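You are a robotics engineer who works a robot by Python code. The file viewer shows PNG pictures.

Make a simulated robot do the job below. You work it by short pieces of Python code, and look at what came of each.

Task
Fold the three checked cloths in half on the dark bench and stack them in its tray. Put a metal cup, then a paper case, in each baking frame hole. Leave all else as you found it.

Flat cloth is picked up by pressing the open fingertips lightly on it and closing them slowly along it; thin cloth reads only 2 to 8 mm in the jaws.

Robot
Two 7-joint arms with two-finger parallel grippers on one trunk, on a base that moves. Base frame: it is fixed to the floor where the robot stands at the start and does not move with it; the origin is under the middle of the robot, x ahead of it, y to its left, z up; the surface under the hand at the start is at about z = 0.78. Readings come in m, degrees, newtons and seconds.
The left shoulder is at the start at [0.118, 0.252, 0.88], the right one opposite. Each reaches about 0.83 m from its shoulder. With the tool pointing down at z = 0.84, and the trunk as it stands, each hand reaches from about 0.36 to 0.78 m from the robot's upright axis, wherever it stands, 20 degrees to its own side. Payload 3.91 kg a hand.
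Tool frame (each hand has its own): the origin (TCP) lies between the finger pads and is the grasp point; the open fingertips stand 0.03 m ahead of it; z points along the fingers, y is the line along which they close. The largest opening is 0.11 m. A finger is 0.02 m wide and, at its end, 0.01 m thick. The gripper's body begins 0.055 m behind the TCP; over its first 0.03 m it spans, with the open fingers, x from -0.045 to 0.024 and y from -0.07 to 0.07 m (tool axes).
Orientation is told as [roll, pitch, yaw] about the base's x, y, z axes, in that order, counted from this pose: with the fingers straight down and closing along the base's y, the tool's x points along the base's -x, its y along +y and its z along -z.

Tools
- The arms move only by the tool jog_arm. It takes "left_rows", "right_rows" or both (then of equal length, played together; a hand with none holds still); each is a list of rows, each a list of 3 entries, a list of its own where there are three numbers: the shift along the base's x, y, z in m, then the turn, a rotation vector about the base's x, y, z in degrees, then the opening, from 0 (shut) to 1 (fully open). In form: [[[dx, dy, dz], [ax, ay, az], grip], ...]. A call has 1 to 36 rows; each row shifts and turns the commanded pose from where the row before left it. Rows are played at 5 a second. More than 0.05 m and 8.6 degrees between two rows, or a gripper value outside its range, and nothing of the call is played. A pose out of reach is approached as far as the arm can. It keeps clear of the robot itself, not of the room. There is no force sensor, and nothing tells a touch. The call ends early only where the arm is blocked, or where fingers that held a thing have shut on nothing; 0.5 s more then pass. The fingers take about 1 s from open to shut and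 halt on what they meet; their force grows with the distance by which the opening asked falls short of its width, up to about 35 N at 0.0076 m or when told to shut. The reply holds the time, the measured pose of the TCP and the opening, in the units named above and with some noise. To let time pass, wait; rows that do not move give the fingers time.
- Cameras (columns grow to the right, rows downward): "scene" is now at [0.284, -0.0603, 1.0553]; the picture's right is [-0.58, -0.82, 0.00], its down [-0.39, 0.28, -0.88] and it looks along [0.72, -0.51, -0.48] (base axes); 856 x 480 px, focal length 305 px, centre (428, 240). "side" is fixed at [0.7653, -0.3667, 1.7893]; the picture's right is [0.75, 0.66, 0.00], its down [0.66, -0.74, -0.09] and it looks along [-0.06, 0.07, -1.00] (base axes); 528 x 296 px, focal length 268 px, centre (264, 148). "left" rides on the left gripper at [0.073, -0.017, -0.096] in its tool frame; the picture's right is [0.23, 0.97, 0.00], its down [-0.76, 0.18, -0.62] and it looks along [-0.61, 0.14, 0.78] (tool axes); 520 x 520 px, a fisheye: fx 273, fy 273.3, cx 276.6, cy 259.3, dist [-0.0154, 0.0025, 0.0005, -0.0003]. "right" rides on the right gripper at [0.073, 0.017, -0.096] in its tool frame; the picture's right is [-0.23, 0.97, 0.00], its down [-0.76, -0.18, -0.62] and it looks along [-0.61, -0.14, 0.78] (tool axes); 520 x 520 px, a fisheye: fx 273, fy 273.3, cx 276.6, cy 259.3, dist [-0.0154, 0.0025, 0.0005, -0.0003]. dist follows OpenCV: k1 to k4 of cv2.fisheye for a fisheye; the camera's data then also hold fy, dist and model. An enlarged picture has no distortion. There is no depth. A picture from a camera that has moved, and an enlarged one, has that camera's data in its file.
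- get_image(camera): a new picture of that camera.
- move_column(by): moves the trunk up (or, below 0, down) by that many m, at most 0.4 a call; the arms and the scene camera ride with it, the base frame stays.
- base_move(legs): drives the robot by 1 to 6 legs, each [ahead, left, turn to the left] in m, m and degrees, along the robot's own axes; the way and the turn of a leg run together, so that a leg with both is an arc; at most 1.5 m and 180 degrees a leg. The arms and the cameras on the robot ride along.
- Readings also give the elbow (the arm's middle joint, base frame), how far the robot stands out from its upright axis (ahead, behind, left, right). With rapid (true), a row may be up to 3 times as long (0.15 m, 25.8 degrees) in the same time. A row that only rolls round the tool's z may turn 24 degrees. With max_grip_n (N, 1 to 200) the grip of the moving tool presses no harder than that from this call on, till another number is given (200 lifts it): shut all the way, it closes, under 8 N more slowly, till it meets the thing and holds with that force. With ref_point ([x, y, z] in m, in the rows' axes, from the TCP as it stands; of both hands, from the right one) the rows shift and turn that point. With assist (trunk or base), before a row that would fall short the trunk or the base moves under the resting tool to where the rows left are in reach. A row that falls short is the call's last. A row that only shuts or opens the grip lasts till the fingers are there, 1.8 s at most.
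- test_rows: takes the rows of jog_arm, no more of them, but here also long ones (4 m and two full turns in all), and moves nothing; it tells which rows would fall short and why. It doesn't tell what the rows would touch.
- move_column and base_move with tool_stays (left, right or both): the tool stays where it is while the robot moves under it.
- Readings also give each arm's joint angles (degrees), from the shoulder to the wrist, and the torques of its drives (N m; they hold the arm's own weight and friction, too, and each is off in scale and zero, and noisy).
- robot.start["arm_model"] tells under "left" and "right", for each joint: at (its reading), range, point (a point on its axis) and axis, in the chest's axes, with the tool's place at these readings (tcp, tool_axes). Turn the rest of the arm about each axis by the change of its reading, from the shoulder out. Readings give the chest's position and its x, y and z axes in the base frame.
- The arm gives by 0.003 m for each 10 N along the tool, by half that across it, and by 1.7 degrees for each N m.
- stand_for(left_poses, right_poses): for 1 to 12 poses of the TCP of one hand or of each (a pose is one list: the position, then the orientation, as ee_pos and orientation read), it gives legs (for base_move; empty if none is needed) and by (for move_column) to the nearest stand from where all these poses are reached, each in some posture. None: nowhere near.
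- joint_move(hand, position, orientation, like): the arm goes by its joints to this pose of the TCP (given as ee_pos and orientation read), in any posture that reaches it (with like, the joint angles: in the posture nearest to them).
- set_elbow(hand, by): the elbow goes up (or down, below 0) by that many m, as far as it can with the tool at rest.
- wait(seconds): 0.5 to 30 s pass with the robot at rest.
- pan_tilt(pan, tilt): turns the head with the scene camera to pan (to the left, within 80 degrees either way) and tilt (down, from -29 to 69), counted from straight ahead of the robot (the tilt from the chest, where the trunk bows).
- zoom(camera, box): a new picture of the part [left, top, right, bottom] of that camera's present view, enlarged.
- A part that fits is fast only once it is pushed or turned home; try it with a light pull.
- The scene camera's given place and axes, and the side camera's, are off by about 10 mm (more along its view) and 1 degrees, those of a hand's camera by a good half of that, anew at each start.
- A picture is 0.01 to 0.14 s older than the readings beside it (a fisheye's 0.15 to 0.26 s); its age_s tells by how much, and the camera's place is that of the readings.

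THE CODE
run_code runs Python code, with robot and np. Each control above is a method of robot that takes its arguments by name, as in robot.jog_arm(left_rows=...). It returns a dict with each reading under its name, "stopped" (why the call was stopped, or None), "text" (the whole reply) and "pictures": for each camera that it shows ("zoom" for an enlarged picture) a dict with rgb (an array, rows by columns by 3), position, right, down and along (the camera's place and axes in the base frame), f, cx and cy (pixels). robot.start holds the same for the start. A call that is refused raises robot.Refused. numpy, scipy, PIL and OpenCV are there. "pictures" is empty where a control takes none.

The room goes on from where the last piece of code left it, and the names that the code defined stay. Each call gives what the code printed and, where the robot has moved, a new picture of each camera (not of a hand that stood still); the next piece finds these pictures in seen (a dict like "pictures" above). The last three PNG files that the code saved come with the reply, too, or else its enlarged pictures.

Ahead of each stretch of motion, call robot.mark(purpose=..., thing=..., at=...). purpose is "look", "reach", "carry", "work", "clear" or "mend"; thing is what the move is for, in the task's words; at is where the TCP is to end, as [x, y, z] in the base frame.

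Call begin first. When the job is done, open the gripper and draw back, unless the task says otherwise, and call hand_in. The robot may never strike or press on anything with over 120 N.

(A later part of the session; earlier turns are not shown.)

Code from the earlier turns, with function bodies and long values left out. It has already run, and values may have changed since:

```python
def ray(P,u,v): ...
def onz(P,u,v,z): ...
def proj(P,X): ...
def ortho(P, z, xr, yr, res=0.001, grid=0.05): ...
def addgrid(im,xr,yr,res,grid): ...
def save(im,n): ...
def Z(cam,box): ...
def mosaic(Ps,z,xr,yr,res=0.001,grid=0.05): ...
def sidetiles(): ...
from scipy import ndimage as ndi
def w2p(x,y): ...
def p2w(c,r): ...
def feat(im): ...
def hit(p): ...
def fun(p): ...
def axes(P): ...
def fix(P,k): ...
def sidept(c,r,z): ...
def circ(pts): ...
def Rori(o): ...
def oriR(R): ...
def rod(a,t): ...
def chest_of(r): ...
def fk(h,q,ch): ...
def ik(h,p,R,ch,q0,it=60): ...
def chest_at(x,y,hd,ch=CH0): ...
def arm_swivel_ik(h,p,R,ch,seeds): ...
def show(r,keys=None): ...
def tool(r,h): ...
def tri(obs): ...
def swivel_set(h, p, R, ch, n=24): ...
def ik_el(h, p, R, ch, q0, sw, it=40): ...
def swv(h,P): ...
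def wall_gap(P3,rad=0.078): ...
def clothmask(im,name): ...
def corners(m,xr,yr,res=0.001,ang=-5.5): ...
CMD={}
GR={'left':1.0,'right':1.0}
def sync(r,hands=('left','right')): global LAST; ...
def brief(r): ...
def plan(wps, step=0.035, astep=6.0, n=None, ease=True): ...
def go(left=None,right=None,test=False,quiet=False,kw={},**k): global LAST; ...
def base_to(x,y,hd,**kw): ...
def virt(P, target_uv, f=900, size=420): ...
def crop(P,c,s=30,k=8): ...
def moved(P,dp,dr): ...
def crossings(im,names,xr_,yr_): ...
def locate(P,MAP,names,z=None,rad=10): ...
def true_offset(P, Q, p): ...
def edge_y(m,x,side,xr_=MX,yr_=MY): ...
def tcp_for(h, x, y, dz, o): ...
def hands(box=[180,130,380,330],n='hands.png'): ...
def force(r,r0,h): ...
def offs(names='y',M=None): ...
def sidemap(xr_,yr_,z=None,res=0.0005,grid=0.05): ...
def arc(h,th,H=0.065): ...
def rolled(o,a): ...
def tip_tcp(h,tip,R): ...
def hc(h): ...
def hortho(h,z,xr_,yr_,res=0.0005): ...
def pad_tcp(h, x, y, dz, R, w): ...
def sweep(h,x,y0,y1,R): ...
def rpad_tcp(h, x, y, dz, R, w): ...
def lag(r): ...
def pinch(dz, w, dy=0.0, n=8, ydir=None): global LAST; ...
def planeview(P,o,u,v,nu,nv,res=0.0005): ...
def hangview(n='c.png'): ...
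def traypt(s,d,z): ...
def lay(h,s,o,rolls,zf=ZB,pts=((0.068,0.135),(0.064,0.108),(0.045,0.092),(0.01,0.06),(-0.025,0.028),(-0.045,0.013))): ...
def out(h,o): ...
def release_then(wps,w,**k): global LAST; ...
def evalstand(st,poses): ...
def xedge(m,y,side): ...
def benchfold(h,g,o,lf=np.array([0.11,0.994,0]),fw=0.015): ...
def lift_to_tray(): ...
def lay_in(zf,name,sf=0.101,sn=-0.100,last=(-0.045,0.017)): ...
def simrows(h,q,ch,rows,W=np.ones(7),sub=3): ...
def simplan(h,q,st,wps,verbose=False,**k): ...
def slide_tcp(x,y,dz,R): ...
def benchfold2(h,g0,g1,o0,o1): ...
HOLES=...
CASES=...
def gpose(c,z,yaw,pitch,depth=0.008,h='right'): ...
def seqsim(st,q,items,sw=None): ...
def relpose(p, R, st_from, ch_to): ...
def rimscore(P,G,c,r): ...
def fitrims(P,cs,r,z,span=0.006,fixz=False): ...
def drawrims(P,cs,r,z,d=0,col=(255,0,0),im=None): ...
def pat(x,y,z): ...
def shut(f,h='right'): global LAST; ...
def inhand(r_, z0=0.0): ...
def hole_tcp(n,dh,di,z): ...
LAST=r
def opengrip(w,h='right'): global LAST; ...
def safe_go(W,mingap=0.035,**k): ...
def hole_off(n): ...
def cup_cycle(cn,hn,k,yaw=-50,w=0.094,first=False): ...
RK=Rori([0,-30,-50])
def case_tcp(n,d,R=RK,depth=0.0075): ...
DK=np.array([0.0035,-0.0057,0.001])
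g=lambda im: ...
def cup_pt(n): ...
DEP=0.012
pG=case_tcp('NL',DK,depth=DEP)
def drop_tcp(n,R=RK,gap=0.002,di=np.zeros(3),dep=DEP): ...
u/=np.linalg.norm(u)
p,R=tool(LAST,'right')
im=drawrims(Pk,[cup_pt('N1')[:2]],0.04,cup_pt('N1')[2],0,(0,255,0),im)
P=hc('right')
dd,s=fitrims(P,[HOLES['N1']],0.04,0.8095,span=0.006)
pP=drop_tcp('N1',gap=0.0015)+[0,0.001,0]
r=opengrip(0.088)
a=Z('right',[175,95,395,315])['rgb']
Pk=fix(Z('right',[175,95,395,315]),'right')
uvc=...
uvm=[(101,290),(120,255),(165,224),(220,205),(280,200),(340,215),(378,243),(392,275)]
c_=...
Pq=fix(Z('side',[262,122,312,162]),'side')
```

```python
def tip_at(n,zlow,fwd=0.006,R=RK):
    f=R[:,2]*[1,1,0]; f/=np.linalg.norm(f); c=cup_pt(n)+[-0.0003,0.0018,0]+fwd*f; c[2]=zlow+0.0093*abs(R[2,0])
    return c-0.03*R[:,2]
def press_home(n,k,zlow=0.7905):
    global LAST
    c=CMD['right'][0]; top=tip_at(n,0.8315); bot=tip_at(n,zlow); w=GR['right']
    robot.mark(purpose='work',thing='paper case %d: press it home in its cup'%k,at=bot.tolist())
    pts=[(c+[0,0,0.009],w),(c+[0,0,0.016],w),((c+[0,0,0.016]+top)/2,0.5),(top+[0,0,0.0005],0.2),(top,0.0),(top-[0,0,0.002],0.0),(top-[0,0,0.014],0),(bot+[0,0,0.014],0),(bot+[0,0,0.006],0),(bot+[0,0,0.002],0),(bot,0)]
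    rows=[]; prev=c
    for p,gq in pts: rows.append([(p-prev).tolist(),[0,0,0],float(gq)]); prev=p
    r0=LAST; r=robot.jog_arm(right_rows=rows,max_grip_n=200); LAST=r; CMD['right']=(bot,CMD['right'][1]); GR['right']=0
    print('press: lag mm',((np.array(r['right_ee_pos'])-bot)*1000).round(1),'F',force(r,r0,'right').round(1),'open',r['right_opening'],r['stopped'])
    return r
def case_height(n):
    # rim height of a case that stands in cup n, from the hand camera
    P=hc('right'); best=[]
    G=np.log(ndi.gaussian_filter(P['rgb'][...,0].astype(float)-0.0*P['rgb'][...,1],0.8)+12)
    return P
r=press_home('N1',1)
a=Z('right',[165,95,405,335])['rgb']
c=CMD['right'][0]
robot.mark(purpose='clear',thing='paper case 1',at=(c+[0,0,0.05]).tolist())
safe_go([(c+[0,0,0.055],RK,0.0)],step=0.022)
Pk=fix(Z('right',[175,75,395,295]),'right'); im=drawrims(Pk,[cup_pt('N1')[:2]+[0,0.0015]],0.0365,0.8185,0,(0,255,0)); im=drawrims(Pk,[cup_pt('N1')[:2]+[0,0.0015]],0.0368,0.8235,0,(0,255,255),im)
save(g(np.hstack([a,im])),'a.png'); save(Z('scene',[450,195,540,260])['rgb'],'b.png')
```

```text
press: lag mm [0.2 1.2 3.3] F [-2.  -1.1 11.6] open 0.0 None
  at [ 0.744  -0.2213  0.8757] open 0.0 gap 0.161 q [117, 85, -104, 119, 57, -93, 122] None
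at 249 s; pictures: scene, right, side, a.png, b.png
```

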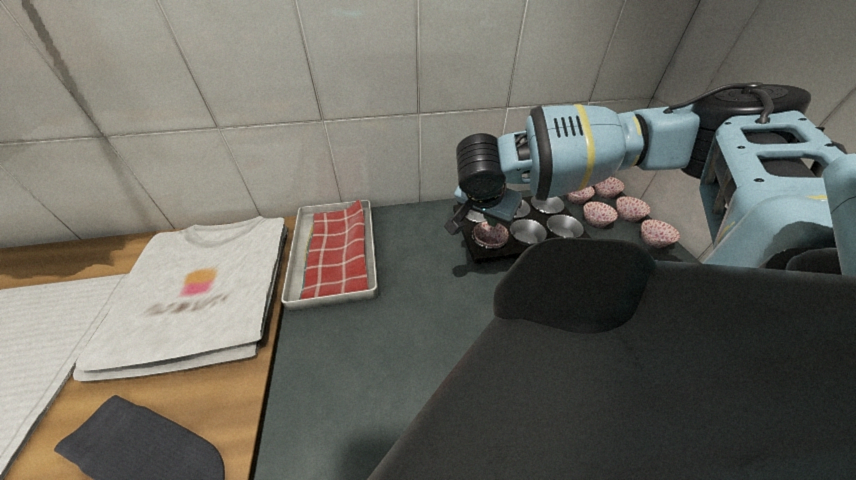

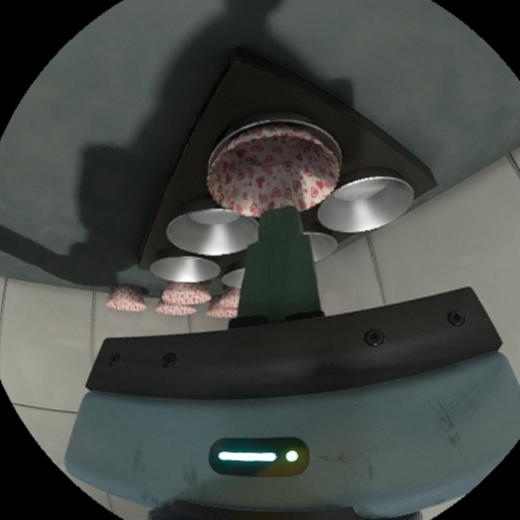

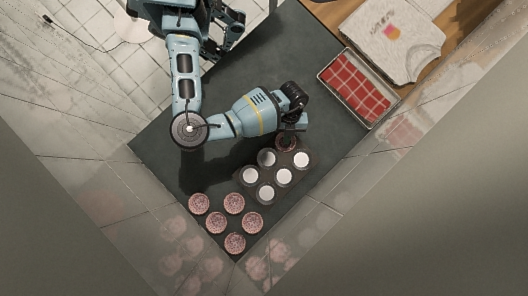

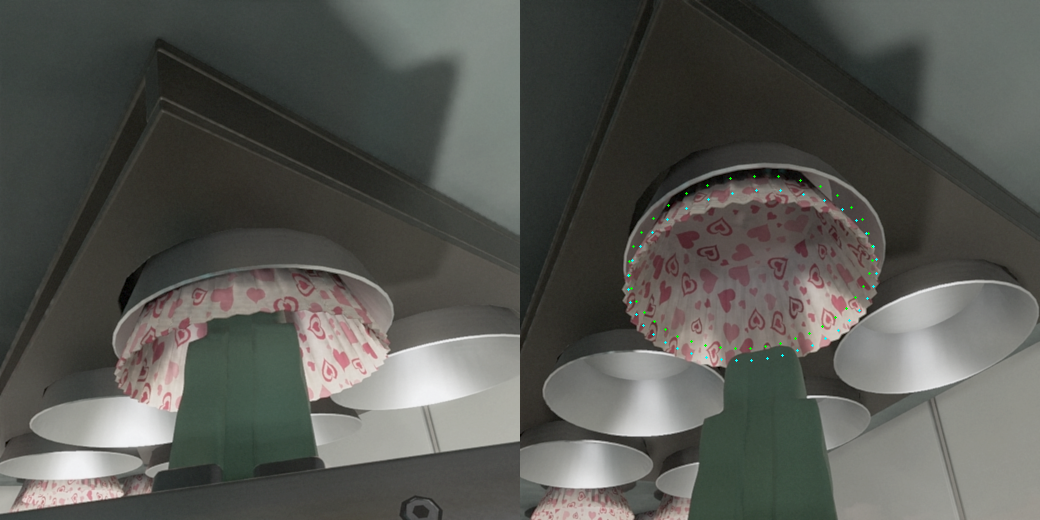

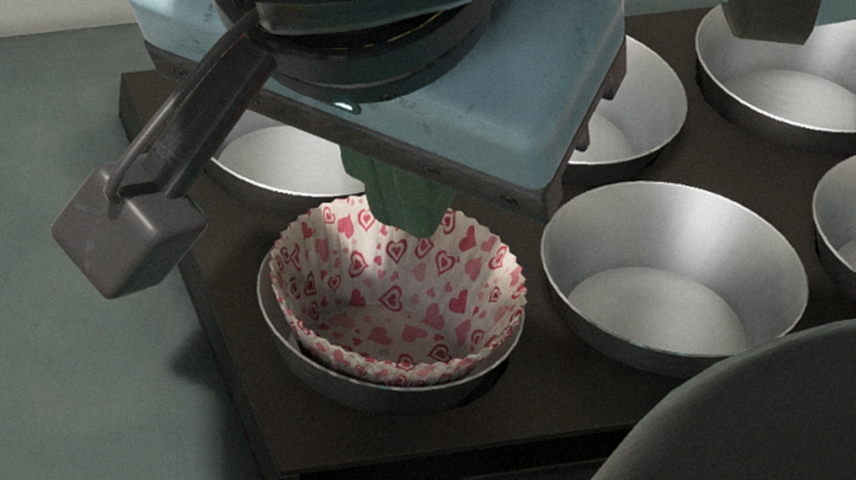

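```python
def case_cycle(cn,hn,k,yaw=-50,w=0.091,d=None,approach=True,back=0.0):
    R=Rori([0,-30,yaw]); f=R[:,2]*[1,1,0]; f/=np.linalg.norm(f)
    pG=case_tcp(cn,DK if d is None else d,R,DEP)-back*f
    robot.mark(purpose='reach',thing='paper case %d'%k,at=pG.tolist())
    c=CMD['right'][0]; u=(pG-c)*[1,1,0]; u/=np.linalg.norm(u)
    if approach:
        W=[] if c[2]>0.87 else [(c+[0,0,0.018],None,None)]
        W+=[(np.r_[(c+0.03*u)[:2],0.88],None,max(0.04,GR['right']*0.11)),(pG-0.025*u+[0,0,0.048],R,w),(pG+[0,0,0.024],R,w),(pG,R,w)]
        safe_go(W,step=0.032)
    else: safe_go([(pG+[0,0,0.018],R,w),(pG,R,w)],step=0.012)
    pics=[Z('right',[175,95,395,315])['rgb']]
    r=shut(1.5); pics.append(Z('right',[175,95,395,315])['rgb'])
    if not 0.055<r['right_opening']<0.072: save(g(np.hstack(pics)),'fail.png'); raise RuntimeError('odd grip')
    f2=RK[:,2]*[1,1,0]; f2/=np.linalg.norm(f2)
    pP=drop_tcp(hn,gap=0.0015,di=back*f2)+[0,0.0005,0]; u=(pP-pG)*[1,1,0]; u/=np.linalg.norm(u)
    robot.mark(purpose='carry',thing='paper case %d into a metal cup'%k,at=pP.tolist())
    safe_go([(pG+[0,0,0.03],R,0),(pG+0.022*u+[0,0,0.056],R,0),(pP-0.022*u+[0,0,0.038],RK,0),(pP+[0,0,0.018],RK,0),(pP,RK,0)],step=0.027)
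    robot.mark(purpose='clear',thing='paper case %d'%k,at=(pP+[0,0,0.03]).tolist())
    opengrip(0.088); pics.append(Z('right',[175,95,395,315])['rgb'])
    return g(np.hstack(pics))
a=case_cycle('ML','F1',2); save(a,'a.png')
b=case_cycle('FL','F2',3); save(b,'b.png')
```

```text
at [ 0.7531 -0.518   0.8282] open 0.0909 gap 0.067 q [123, 114, -115, 95, 54, -62, 80] None
grip 0.0615 t 254.1 None
  at [ 0.8342 -0.2295  0.8464] open 0.0617 gap 0.201 q [119, 76, -110, 97, 59, -81, 113] None
  at [ 0.848  -0.526   0.8283] open 0.0907 gap 0.115 q [119, 96, -115, 71, 67, -54, 73] None
grip 0.0624 t 265.4 None
!! off target right [ 0.0196 -0.1825  0.0374]
  at [ 0.8457 -0.5027  0.8833] open 0.0512 gap 0.104 q [121, 100, -105, 78, 63, -66, 72] stopped in row 4 (right hand): the held thing left the tool; the commanded pose is now the measured one
Traceback (most recent call last):
  File "code78", line 23, in <module>
    b=case_cycle('FL','F2',3); save(b,'b.png')
  File "code78", line 18, in case_cycle
    safe_go([(pG+[0,0,0.03],R,0),(pG+0.022*u+[0,0,0.056],R,0),(pP-0.022*u+[0,0,0.038],RK,0),(pP+[0,0,0.018],RK,0),(pP,RK,0)],step=0.027)
    ~~~~~~~^^^^^^^^^^^^^^^^^^^^^^^^^^^^^^^^^^^^^^^^^^^^^^^^^^^^^^^^^^^^^^^^^^^^^^^^^^^^^^^^^^^^^^^^^^^^^^^^^^^^^^^^^^^^^^^^^^^^^^^^^^^^^
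  File "code64", line 11, in safe_go
    if r['stopped']: raise RuntimeError(r['text'])
                     ^^^^^^^^^^^^^^^^^^^^^^^^^^^^^
RuntimeError: clock: 266.5
left_ee_pos: [0.3339, 0.4934, 0.9803]
left_orientation: [-0.1, -10.1, 35.0]
left_opening: 0.03
left_joint angles: [99.4, 59.4, -58.9, 120.6, 80.5, -102.0, 56.3]
left_joint torques: [13.78, 0.03, 8.55, 0.34, -0.26, 0.24, -0.02]
left_elbow: [0.0261, 0.5639, 1.075]
right_ee_pos: [0.8457, -0.5027, 0.8833]
right_orientation: [0.3, -30.0, -50.0]
right_opening: 0.0512
right_joint angles: [120.9, 100.1, -105.4, 78.4, 62.9, -65.7, 72.5]
right_joint torques: [3.6, -1.55, 7.71, -0.91, -0.39, 0.27, -0.11]
right_elbow: [0.4848, -0.4701, 1.113]
right joints allow a turn about the tool's z of: [100.0, -240.0]
trunk travel left (down, up): [-0.386, 0.128]
robot x, y, heading: [0.1191, -0.0107, 35.0]
stands out: [0.5, 0.3, 0.6, 0.85]
chest position: [0.1594, 0.0165, 1.1314]
chest axes: [[0.7235, 0.5051, -0.4705], [-0.5725, 0.8199, -0.0002], [0.3856, 0.2695, 0.8824]]
head pan, tilt: [-49.9, 45.0]
stopped in row 4 (right hand): the held thing left the tool; the commanded pose is now the measured one
at 267 s; pictures: scene, right, side, a.png
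```

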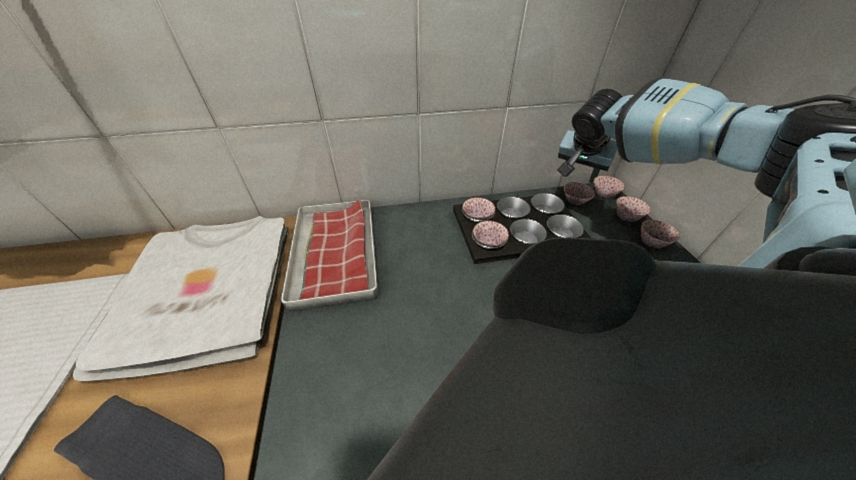

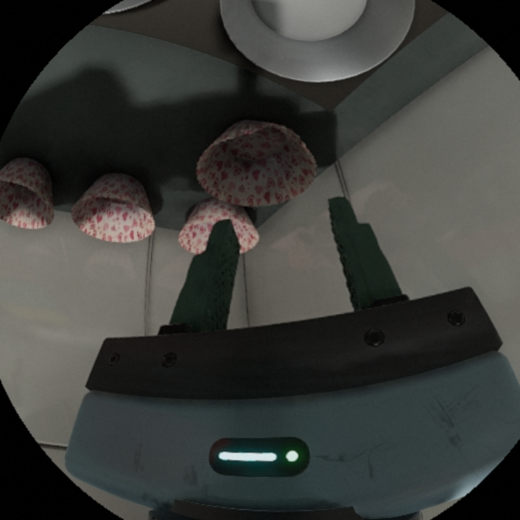

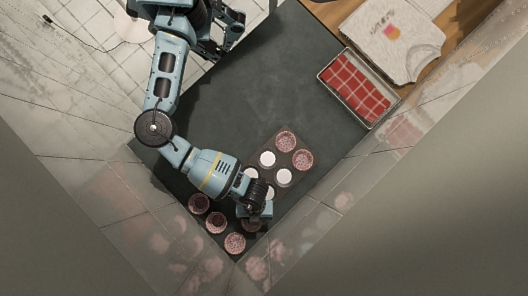

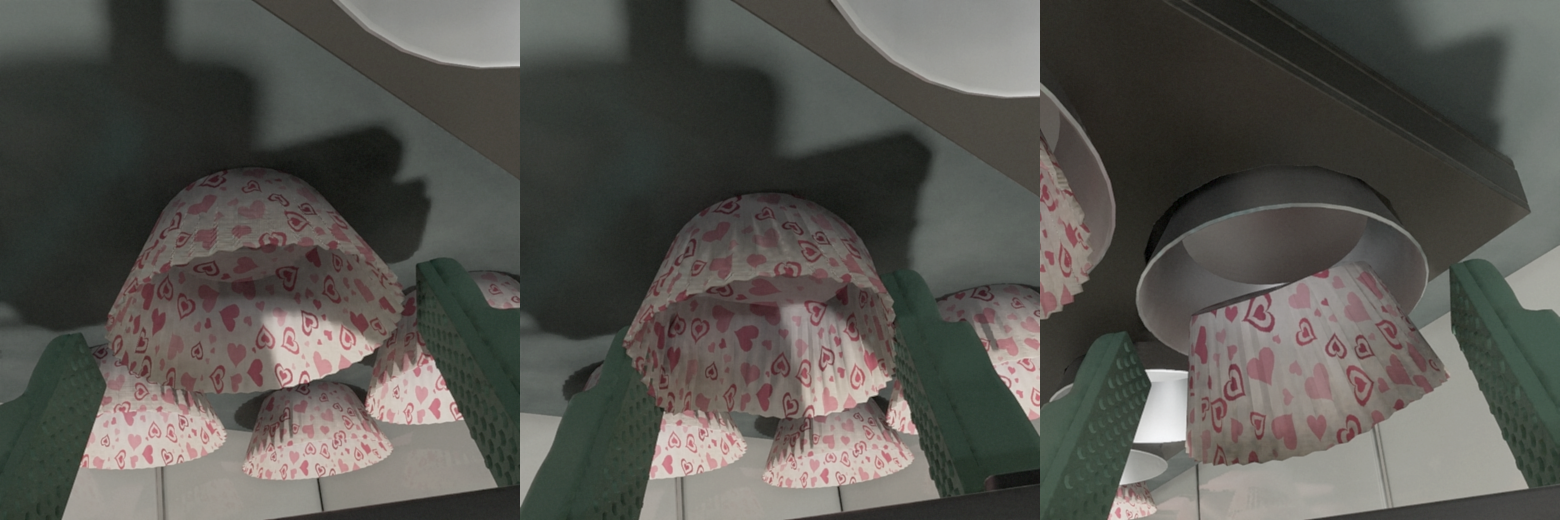

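```python
GR['right']=LAST['right_opening']/0.11
save(Z('scene',[450,165,690,275])['rgb'],'b.png')
save(g(sidemap((0.6,0.92),(-0.69,-0.17),z=0.815,res=0.00045,grid=0)),'a.png')
Pk=fix(Z('right',[165,85,365,285]),'right'); save(g(Pk['rgb']),'c.png')
```

```text
at 269 s; pictures: b.png, a.png, c.png
```

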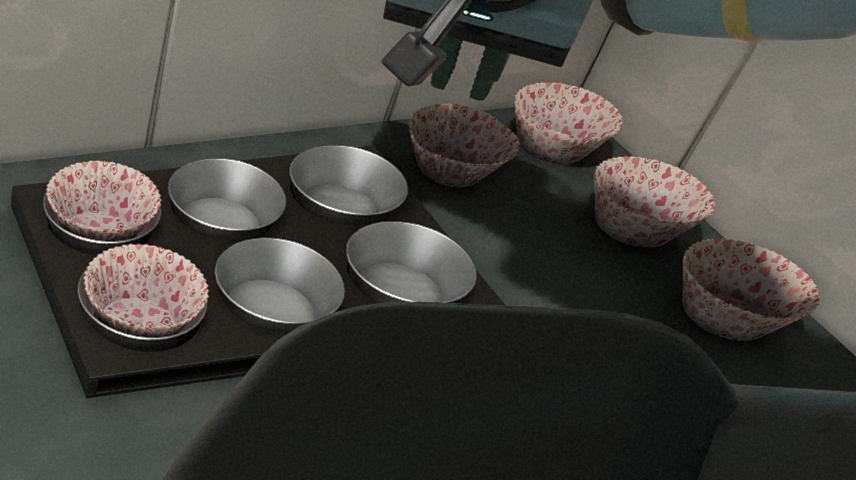

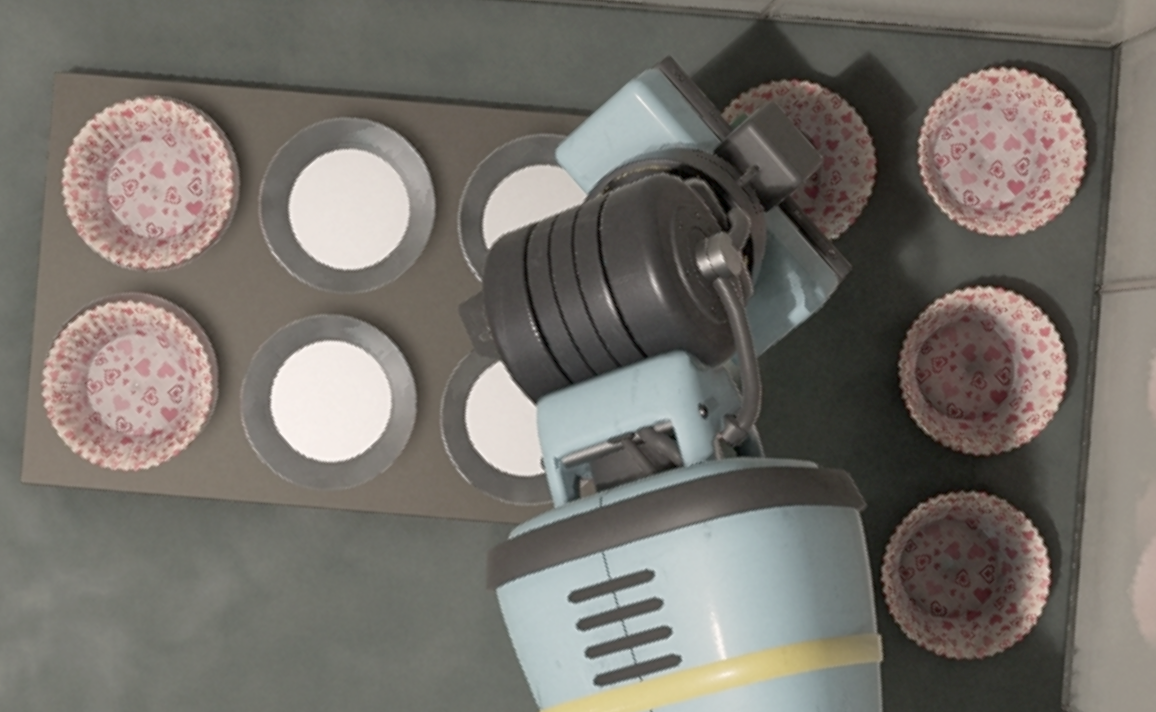

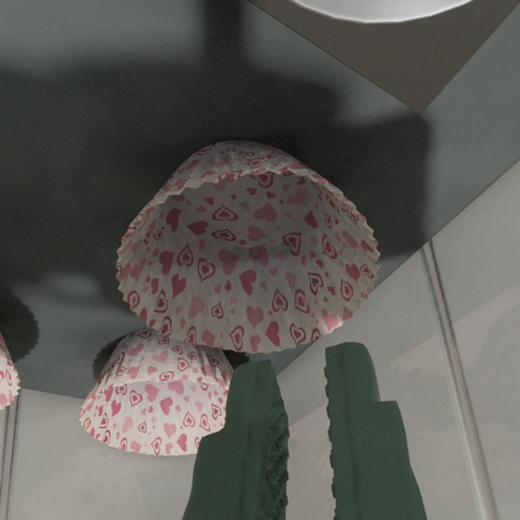

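```python
uv=np.array([(117,262),(130,305),(180,340),(250,352),(320,338),(368,295),(381,258),(368,220),(330,187),(280,168),(230,172),(180,190),(135,220)])
for z in (0.811,0.813,0.815):
    X=np.array([onz(Pk,u,v,z) for u,v in uv]); c_,r_=circ(X); print(z,((c_-CASES['FL'])*1000).round(1),round(r_,4),np.std(np.linalg.norm(X[:,:2]-c_,axis=1)).round(4))
P=hc('right'); Pz=fix(Z('right',[0,120,280,280]),'right')
d,s=fitrims(Pz,[CASES[k] for k in ('NR','MR')],0.0378,0.813,span=0.0075,fixz=True); print('others',(d*1000).round(1),round(s,2))
Pq=fix(Z('side',[225,200,280,250]),'side'); d,s=fitrims(Pq,[CASES['FL']],0.0382,0.812,0.009,True); print('side',(d*1000).round(1),round(s,2))
save(g(drawrims(Pq,[CASES['FL']],0.0382,0.812,d,(0,255,0))),'a.png')
```

```text
0.811 [ 2.6 -4.1] 0.0397 0.0006
0.813 [ 1.4 -2. ] 0.0391 0.0006
0.815 [0.3 0. ] 0.0384 0.0006
others [ 4.5  0.  -0. ] 0.63
side [-4.8  1.8  0. ] 0.73
at 269 s; pictures: a.png
```

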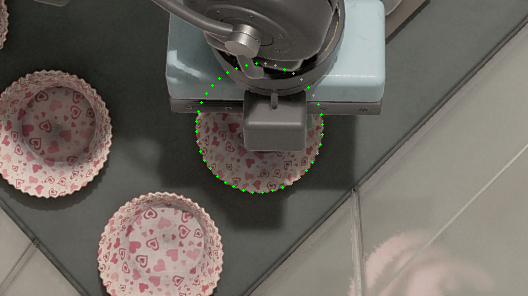

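```python
DEP=0.018; PICS=[]
def slow_open(ws=(0.066,0.071,0.077,0.088)):
    global LAST
    rows=[[[0,0,0.0002*(1 if i%2 else -1)],[0,0,0],w/0.11] for i,w in enumerate(ws)]+[[[0,0,0],[0,0,0],ws[-1]/0.11]]
    r=robot.jog_arm(right_rows=rows); LAST=r; GR['right']=ws[-1]/0.11; print('open',r['right_opening'],r['stopped']); return r
def case_grip(cn,k,d,yaw=-50,w=0.091,back=0.003,W=None,purpose='reach'):
    R=Rori([0,-30,yaw]); f=R[:,2]*[1,1,0]; f/=np.linalg.norm(f)
    pG=case_tcp(cn,d,R,DEP)-back*f
    robot.mark(purpose=purpose,thing='paper case %d'%k,at=pG.tolist())
    safe_go((W or [])+[(pG+[0,0,0.028],R,w),(pG,R,w)],step=0.016,kw=dict(max_grip_n=200))
    PICS.clear(); PICS.append(Z('right',[175,105,395,325])['rgb'])
    r=shut(1.5); PICS.append(Z('right',[175,105,395,325])['rgb']); save(g(np.hstack(PICS)),'a.png')
    if not 0.052<r['right_opening']<0.072: raise RuntimeError('odd grip')
    return pG,R
def case_carry(pG,R,hn,k,back=0.003):
    f2=RK[:,2]*[1,1,0]; f2/=np.linalg.norm(f2)
    pP=drop_tcp(hn,gap=0.0015,di=back*f2,dep=DEP)+[0,0.0005,0]; u=(pP-pG)*[1,1,0]; u/=np.linalg.norm(u)
    robot.mark(purpose='carry',thing='paper case %d into a metal cup'%k,at=pP.tolist())
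    safe_go([(pG+[0,0,0.03],R,0),(pG+0.022*u+[0,0,0.057],R,0),(pP-0.022*u+[0,0,0.034],RK,0),(pP+[0,0,0.016],RK,0),(pP,RK,0)],step=0.02)
    PICS.append(Z('right',[175,105,395,325])['rgb']); save(g(np.hstack(PICS)),'a.png'); save(Z('scene',[450,175,610,265])['rgb'],'b.png')
    return pP
GR['right']=0.02/0.11
dFL=np.array([0.0008,-0.001,0.002]); pG0=case_tcp('FL',dFL,RK,DEP)
pG,R=case_grip('FL',3,dFL,W=[(pG0+[-0.002,0.008,0.048],RK,0.088)],purpose='mend')
pP=case_carry(pG,R,'F2',3)
```

```text
Traceback (most recent call last):
  File "code81", line 25, in <module>
    pG,R=case_grip('FL',3,dFL,W=[(pG0+[-0.002,0.008,0.048],RK,0.088)],purpose='mend')
         ~~~~~~~~~^^^^^^^^^^^^^^^^^^^^^^^^^^^^^^^^^^^^^^^^^^^^^^^^^^^^^^^^^^^^^^^^^^^
  File "code81", line 11, in case_grip
    safe_go((W or [])+[(pG+[0,0,0.028],R,w),(pG,R,w)],step=0.016,kw=dict(max_grip_n=200))
    ~~~~~~~^^^^^^^^^^^^^^^^^^^^^^^^^^^^^^^^^^^^^^^^^^^^^^^^^^^^^^^^^^^^^^^^^^^^^^^^^^^^^^
  File "code64", line 7, in safe_go
    rows,_=plan({'right':W},**k); t=robot.test_rows(**rows)['text']
           ~~~~^^^^^^^^^^^^^^^^^
TypeError: plan() got an unexpected keyword argument 'kw'
at 269 s; pictures: none, as the robot has not moved
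```

```python
def safe_go(W,mingap=0.035,kw={},**k):
    q2,info=simplan('right',LAST['right_joint angles'],chest_of(LAST),W)
    rows,_=plan({'right':W},**k); t=robot.test_rows(**rows)['text']
    if 'short' in t or float(info.split()[1])<mingap: raise RuntimeError(info+' | '+t)
    r=go(right=W,quiet=True,kw=kw,**k)
    print('  at',np.round(r['right_ee_pos'],4),'open',r['right_opening'],'gap %.3f'%wall_gap(r['right_elbow']),'q',np.round(r['right_joint angles']).astype(int).tolist(),r['stopped'])
    if r['stopped']: raise RuntimeError(r['stopped'])
    return r
robot.mark(purpose='mend',thing='paper case 3',at=pG0.tolist())
GR['right']=0.091/0.11
safe_go([(pG0+[-0.002,0.003,0.042],RK,0.091)],n=4,kw=dict(max_grip_n=200))
if LAST['right_opening']>0.086:
    pG,R=case_grip('FL',3,dFL,purpose='mend')
    pP=case_carry(pG,R,'F2',3)
```

```text
at [ 0.8455 -0.5212  0.8658] open 0.0907 gap 0.106 q [119, 100, -108, 75, 65, -61, 71] None
  at [ 0.8459 -0.5219  0.8238] open 0.0907 gap 0.115 q [115, 96, -113, 72, 67, -53, 75] None
grip 0.0619 t 274.7 None
  at [ 0.8262 -0.32    0.8457] open 0.0619 gap 0.147 q [114, 88, -105, 98, 56, -76, 104] None
at 279 s; pictures: scene, right, side, a.png, b.png
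```

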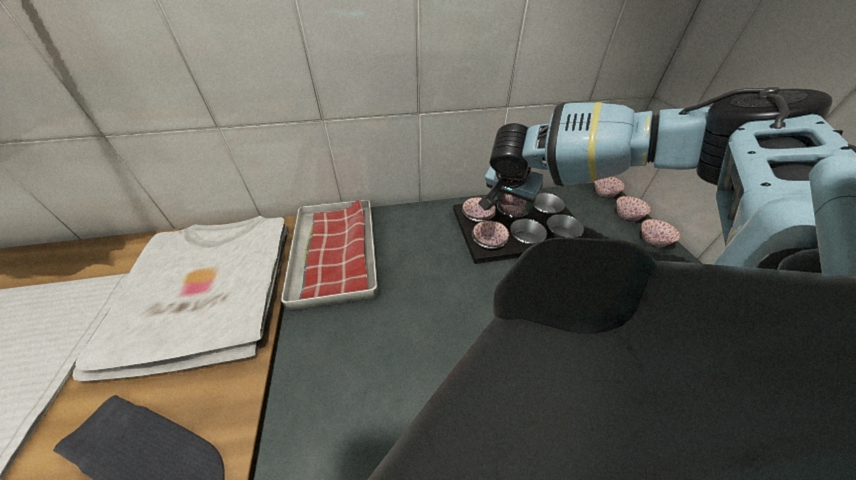

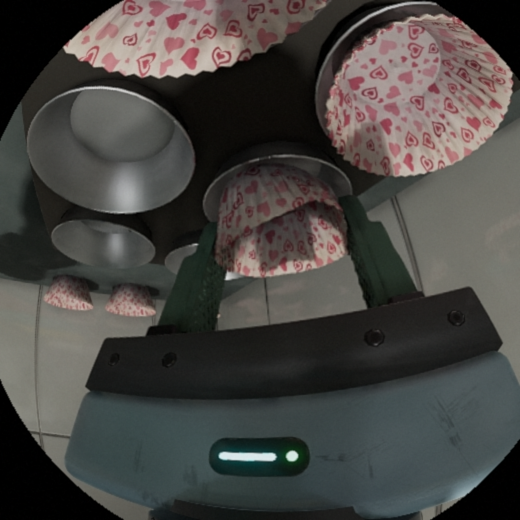

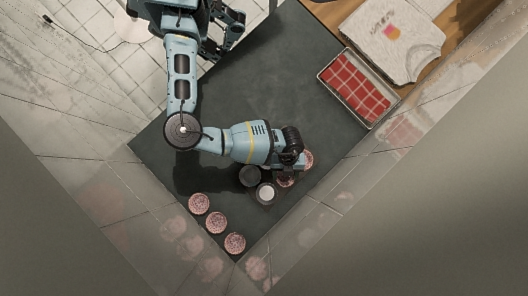

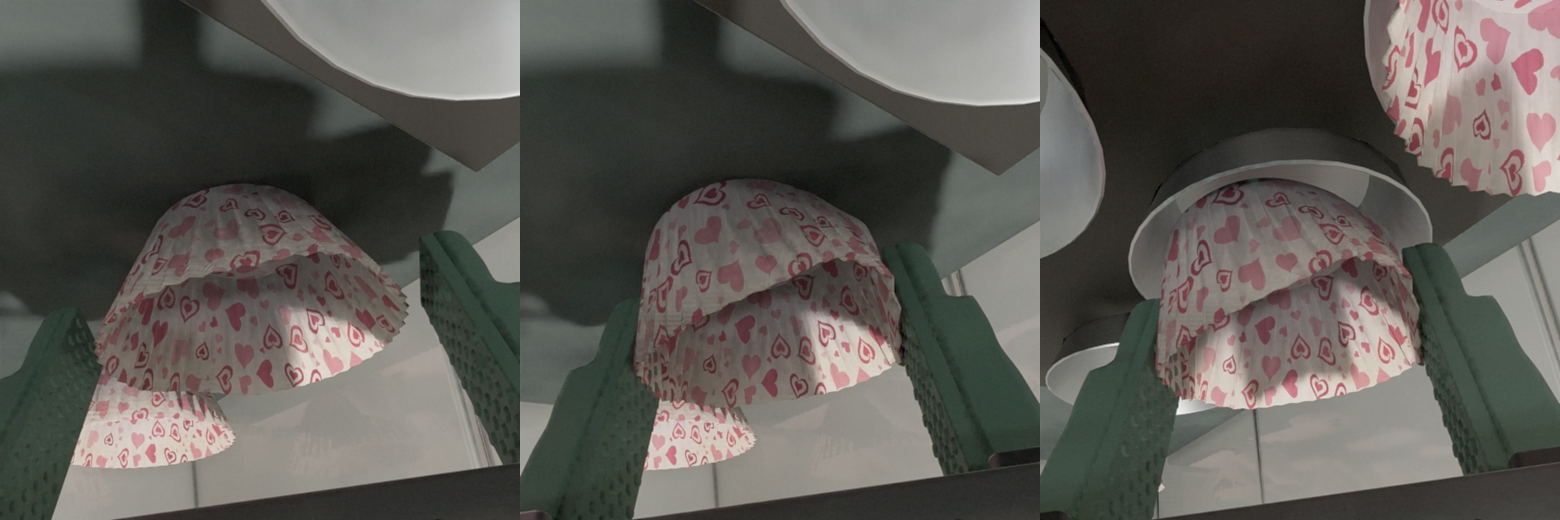

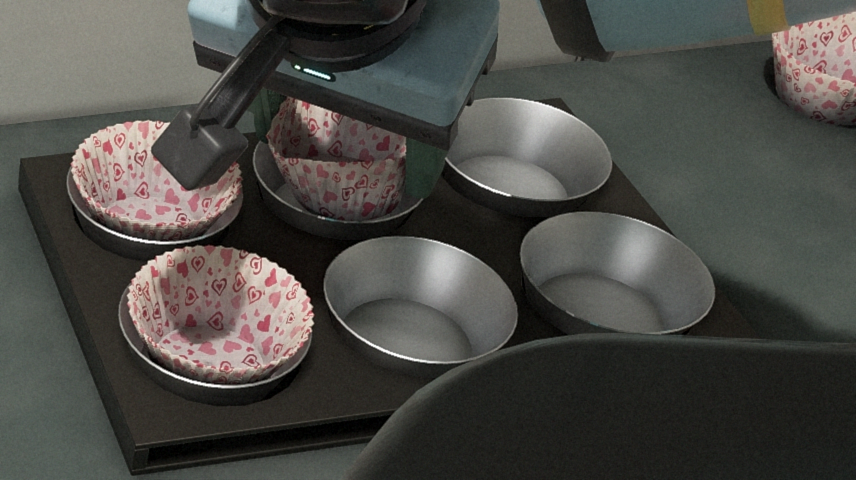

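```python
robot.mark(purpose='clear',thing='paper case 3',at=(pP+[0,0,0.035]).tolist())
slow_open(); a=Z('right',[175,105,395,325])['rgb']
def to_hover(cn,k,d,yaw=-50,w=0.089):
    R=Rori([0,-30,yaw]); pG=case_tcp(cn,d,R,DEP); c=CMD['right'][0]; u=(pG-c)*[1,1,0]; u/=np.linalg.norm(u)
    robot.mark(purpose='reach',thing='paper case %d'%k,at=pG.tolist())
    safe_go([(c+[0,0,0.018],None,None),(np.r_[(c+0.03*u)[:2],0.88],None,w),(pG-0.025*u+[0,0,0.052],R,w),(pG+[0,0,0.036],R,w)],step=0.032,kw=dict(max_grip_n=200))
def measure_case(cn):
    c=np.array([*CASES[cn],0.813]); P=hc('right'); u=proj(P,c)
    Pk=fix(Z('right',[int(u[0]-90),int(u[1]-100),int(u[0]+90),int(u[1]+80)]),'right')
    out=[]
    for z in (0.813,0.8145):
        d,s=fitrims(Pk,[CASES[cn]],0.0378-(z-0.813)*0.33,z,span=0.009,fixz=True); print(cn,z,(d*1000).round(1),round(s,2)); out.append(d)
    return Pk,out[0]
to_hover('NR',4,np.array([0.004,-0.005,0.001]))
Pk,d=measure_case('NR')
save(g(np.hstack([a,drawrims(Pk,[CASES['NR']],0.0378,0.813,d,(0,255,0))])),'a.png'); save(Z('scene',[450,175,610,265])['rgb'],'b.png')
```

```text
open 0.088 None
  at [ 0.6611 -0.607   0.8587] open 0.088 gap 0.046 q [118, 132, -107, 99, 60, -57, 64] None
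NR 0.813 [ 4.1 -4.1  0. ] 0.54
NR 0.8145 [ 2.9 -2.8  0. ] 0.52
at 284 s; pictures: scene, right, side, a.png, b.png
```

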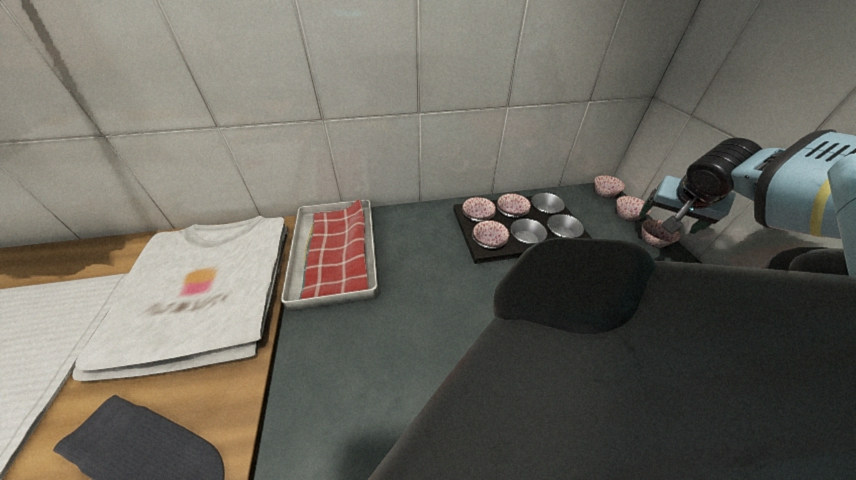

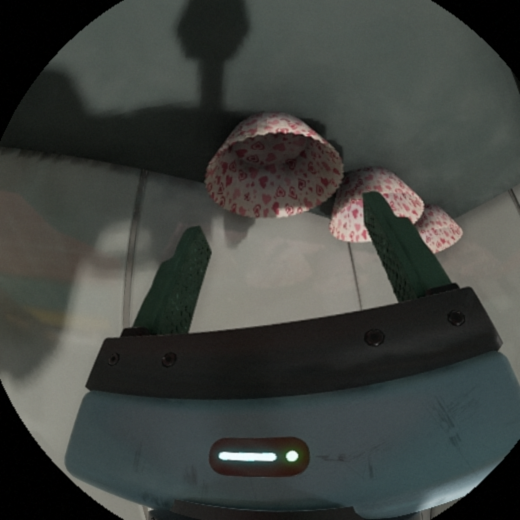

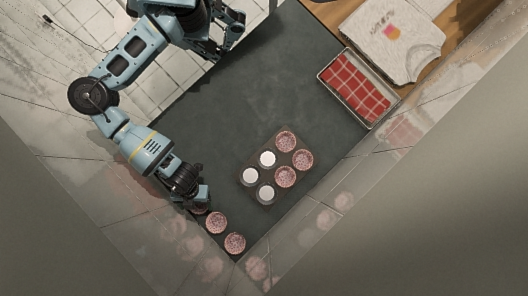

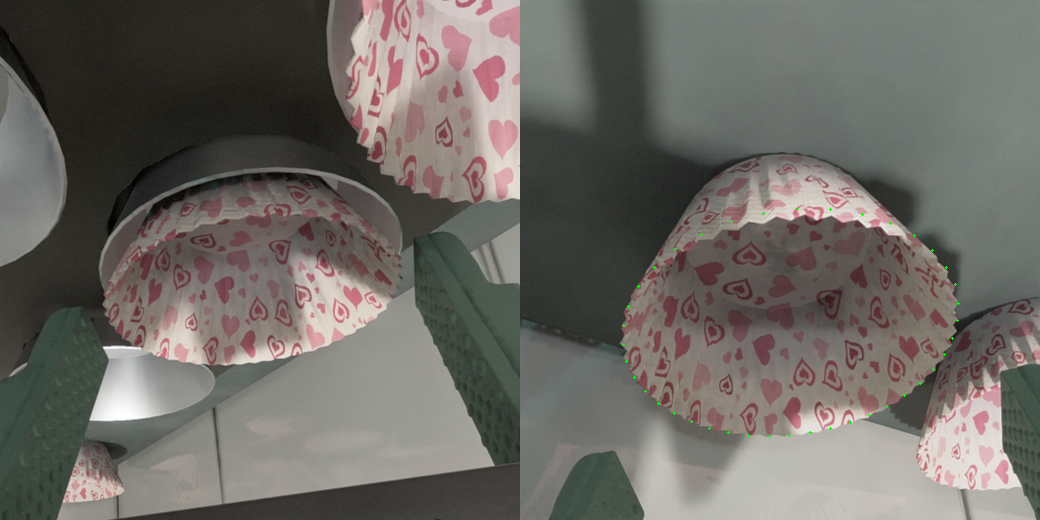

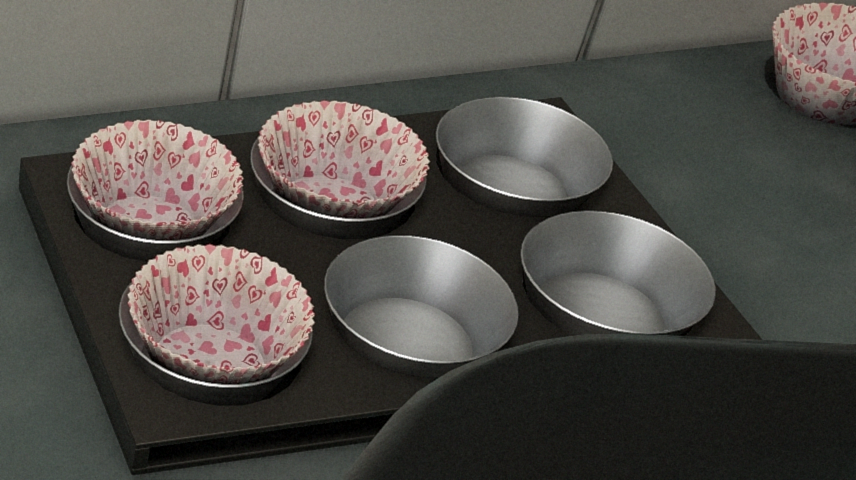

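```python
def case_grip(cn,k,d,yaw=-50,w=0.088,back=0.003):
    R=Rori([0,-30,yaw]); f=R[:,2]*[1,1,0]; f/=np.linalg.norm(f)
    pG=case_tcp(cn,d,R,DEP)-back*f
    robot.mark(purpose='reach',thing='paper case %d'%k,at=pG.tolist())
    safe_go([(pG+[0,0,0.025],R,w),(pG,R,w)],step=0.016)
    PICS.clear(); PICS.append(Z('right',[175,105,395,325])['rgb'])
    r=shut(1.5); PICS.append(Z('right',[175,105,395,325])['rgb']); save(g(np.hstack(PICS)),'a.png')
    if not 0.052<r['right_opening']<0.072: raise RuntimeError('odd grip')
    return pG,R
pG,R=case_grip('NR',4,np.array([0.0038,-0.0048,0.0015]))
pP=case_carry(pG,R,'N2',4)
```

```text
at [ 0.6586 -0.6037  0.8232] open 0.088 gap 0.047 q [121, 131, -114, 97, 55, -53, 67] None
grip 0.0622 t 286.8 None
  at [ 0.7371 -0.3114  0.8456] open 0.0622 gap 0.109 q [116, 98, -109, 118, 51, -82, 114] None
at 292 s; pictures: scene, right, side, a.png, b.png
```

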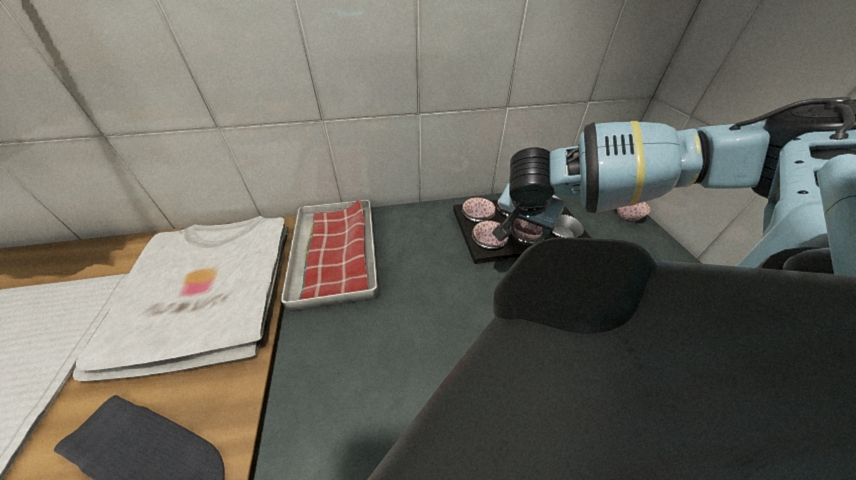

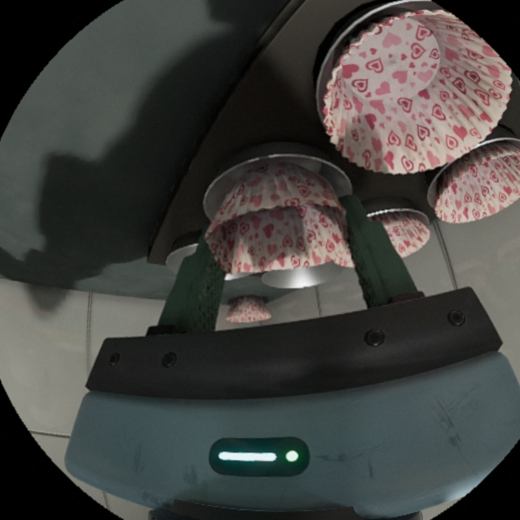

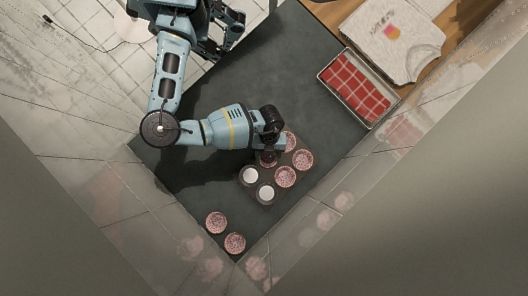

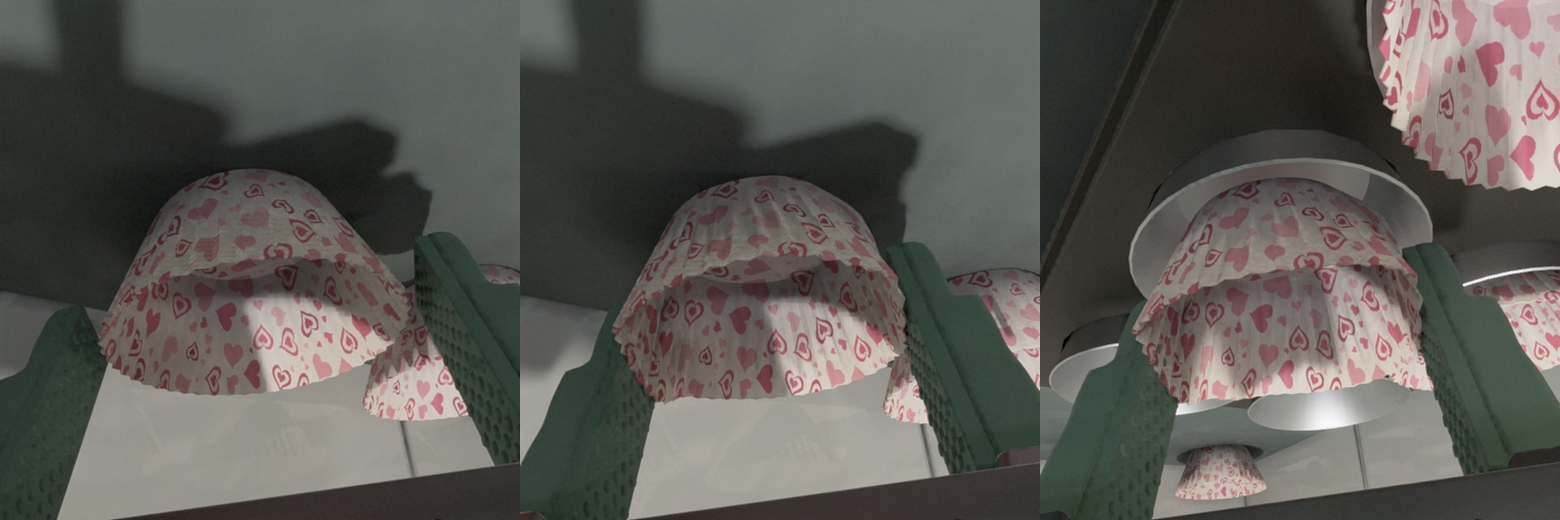

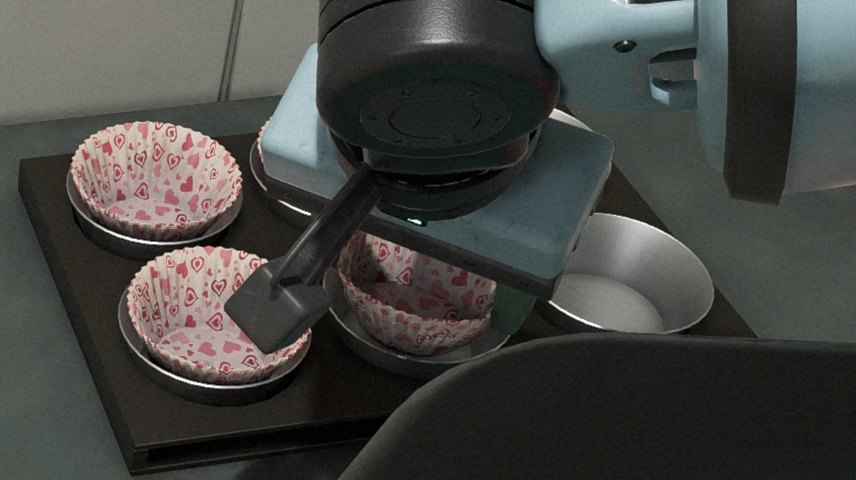

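```python
robot.mark(purpose='clear',thing='paper case 4',at=(pP+[0,0,0.035]).tolist())
slow_open(); save(g(Z('right',[175,105,395,325])['rgb']),'c.png')
d=np.array([0.0043,-0.004,0.0015])
to_hover('MR',5,d)
Pk,dm=measure_case('MR')
if np.linalg.norm(dm[:2]-d[:2])<0.004: d[:2]=(d[:2]+dm[:2])/2
print(d)
pG,R=case_grip('MR',5,d)
pP=case_carry(pG,R,'N3',5)
```

```text
open 0.088 None
  at [ 0.753  -0.6131  0.8595] open 0.088 gap 0.062 q [121, 116, -109, 80, 64, -56, 60] None
MR 0.813 [ 7.1 -4.7  0. ] 0.48
MR 0.8145 [ 5.8 -3.1  0. ] 0.49
[ 0.0056863  -0.00433257  0.0015    ]
  at [ 0.7532 -0.6113  0.8231] open 0.088 gap 0.066 q [122, 114, -116, 78, 64, -50, 64] None
grip 0.0622 t 300.2 None
  at [ 0.73   -0.4024  0.845 ] open 0.0622 gap 0.075 q [116, 110, -109, 115, 50, -74, 100] None
at 304 s; pictures: scene, right, side, c.png, a.png, b.png
```

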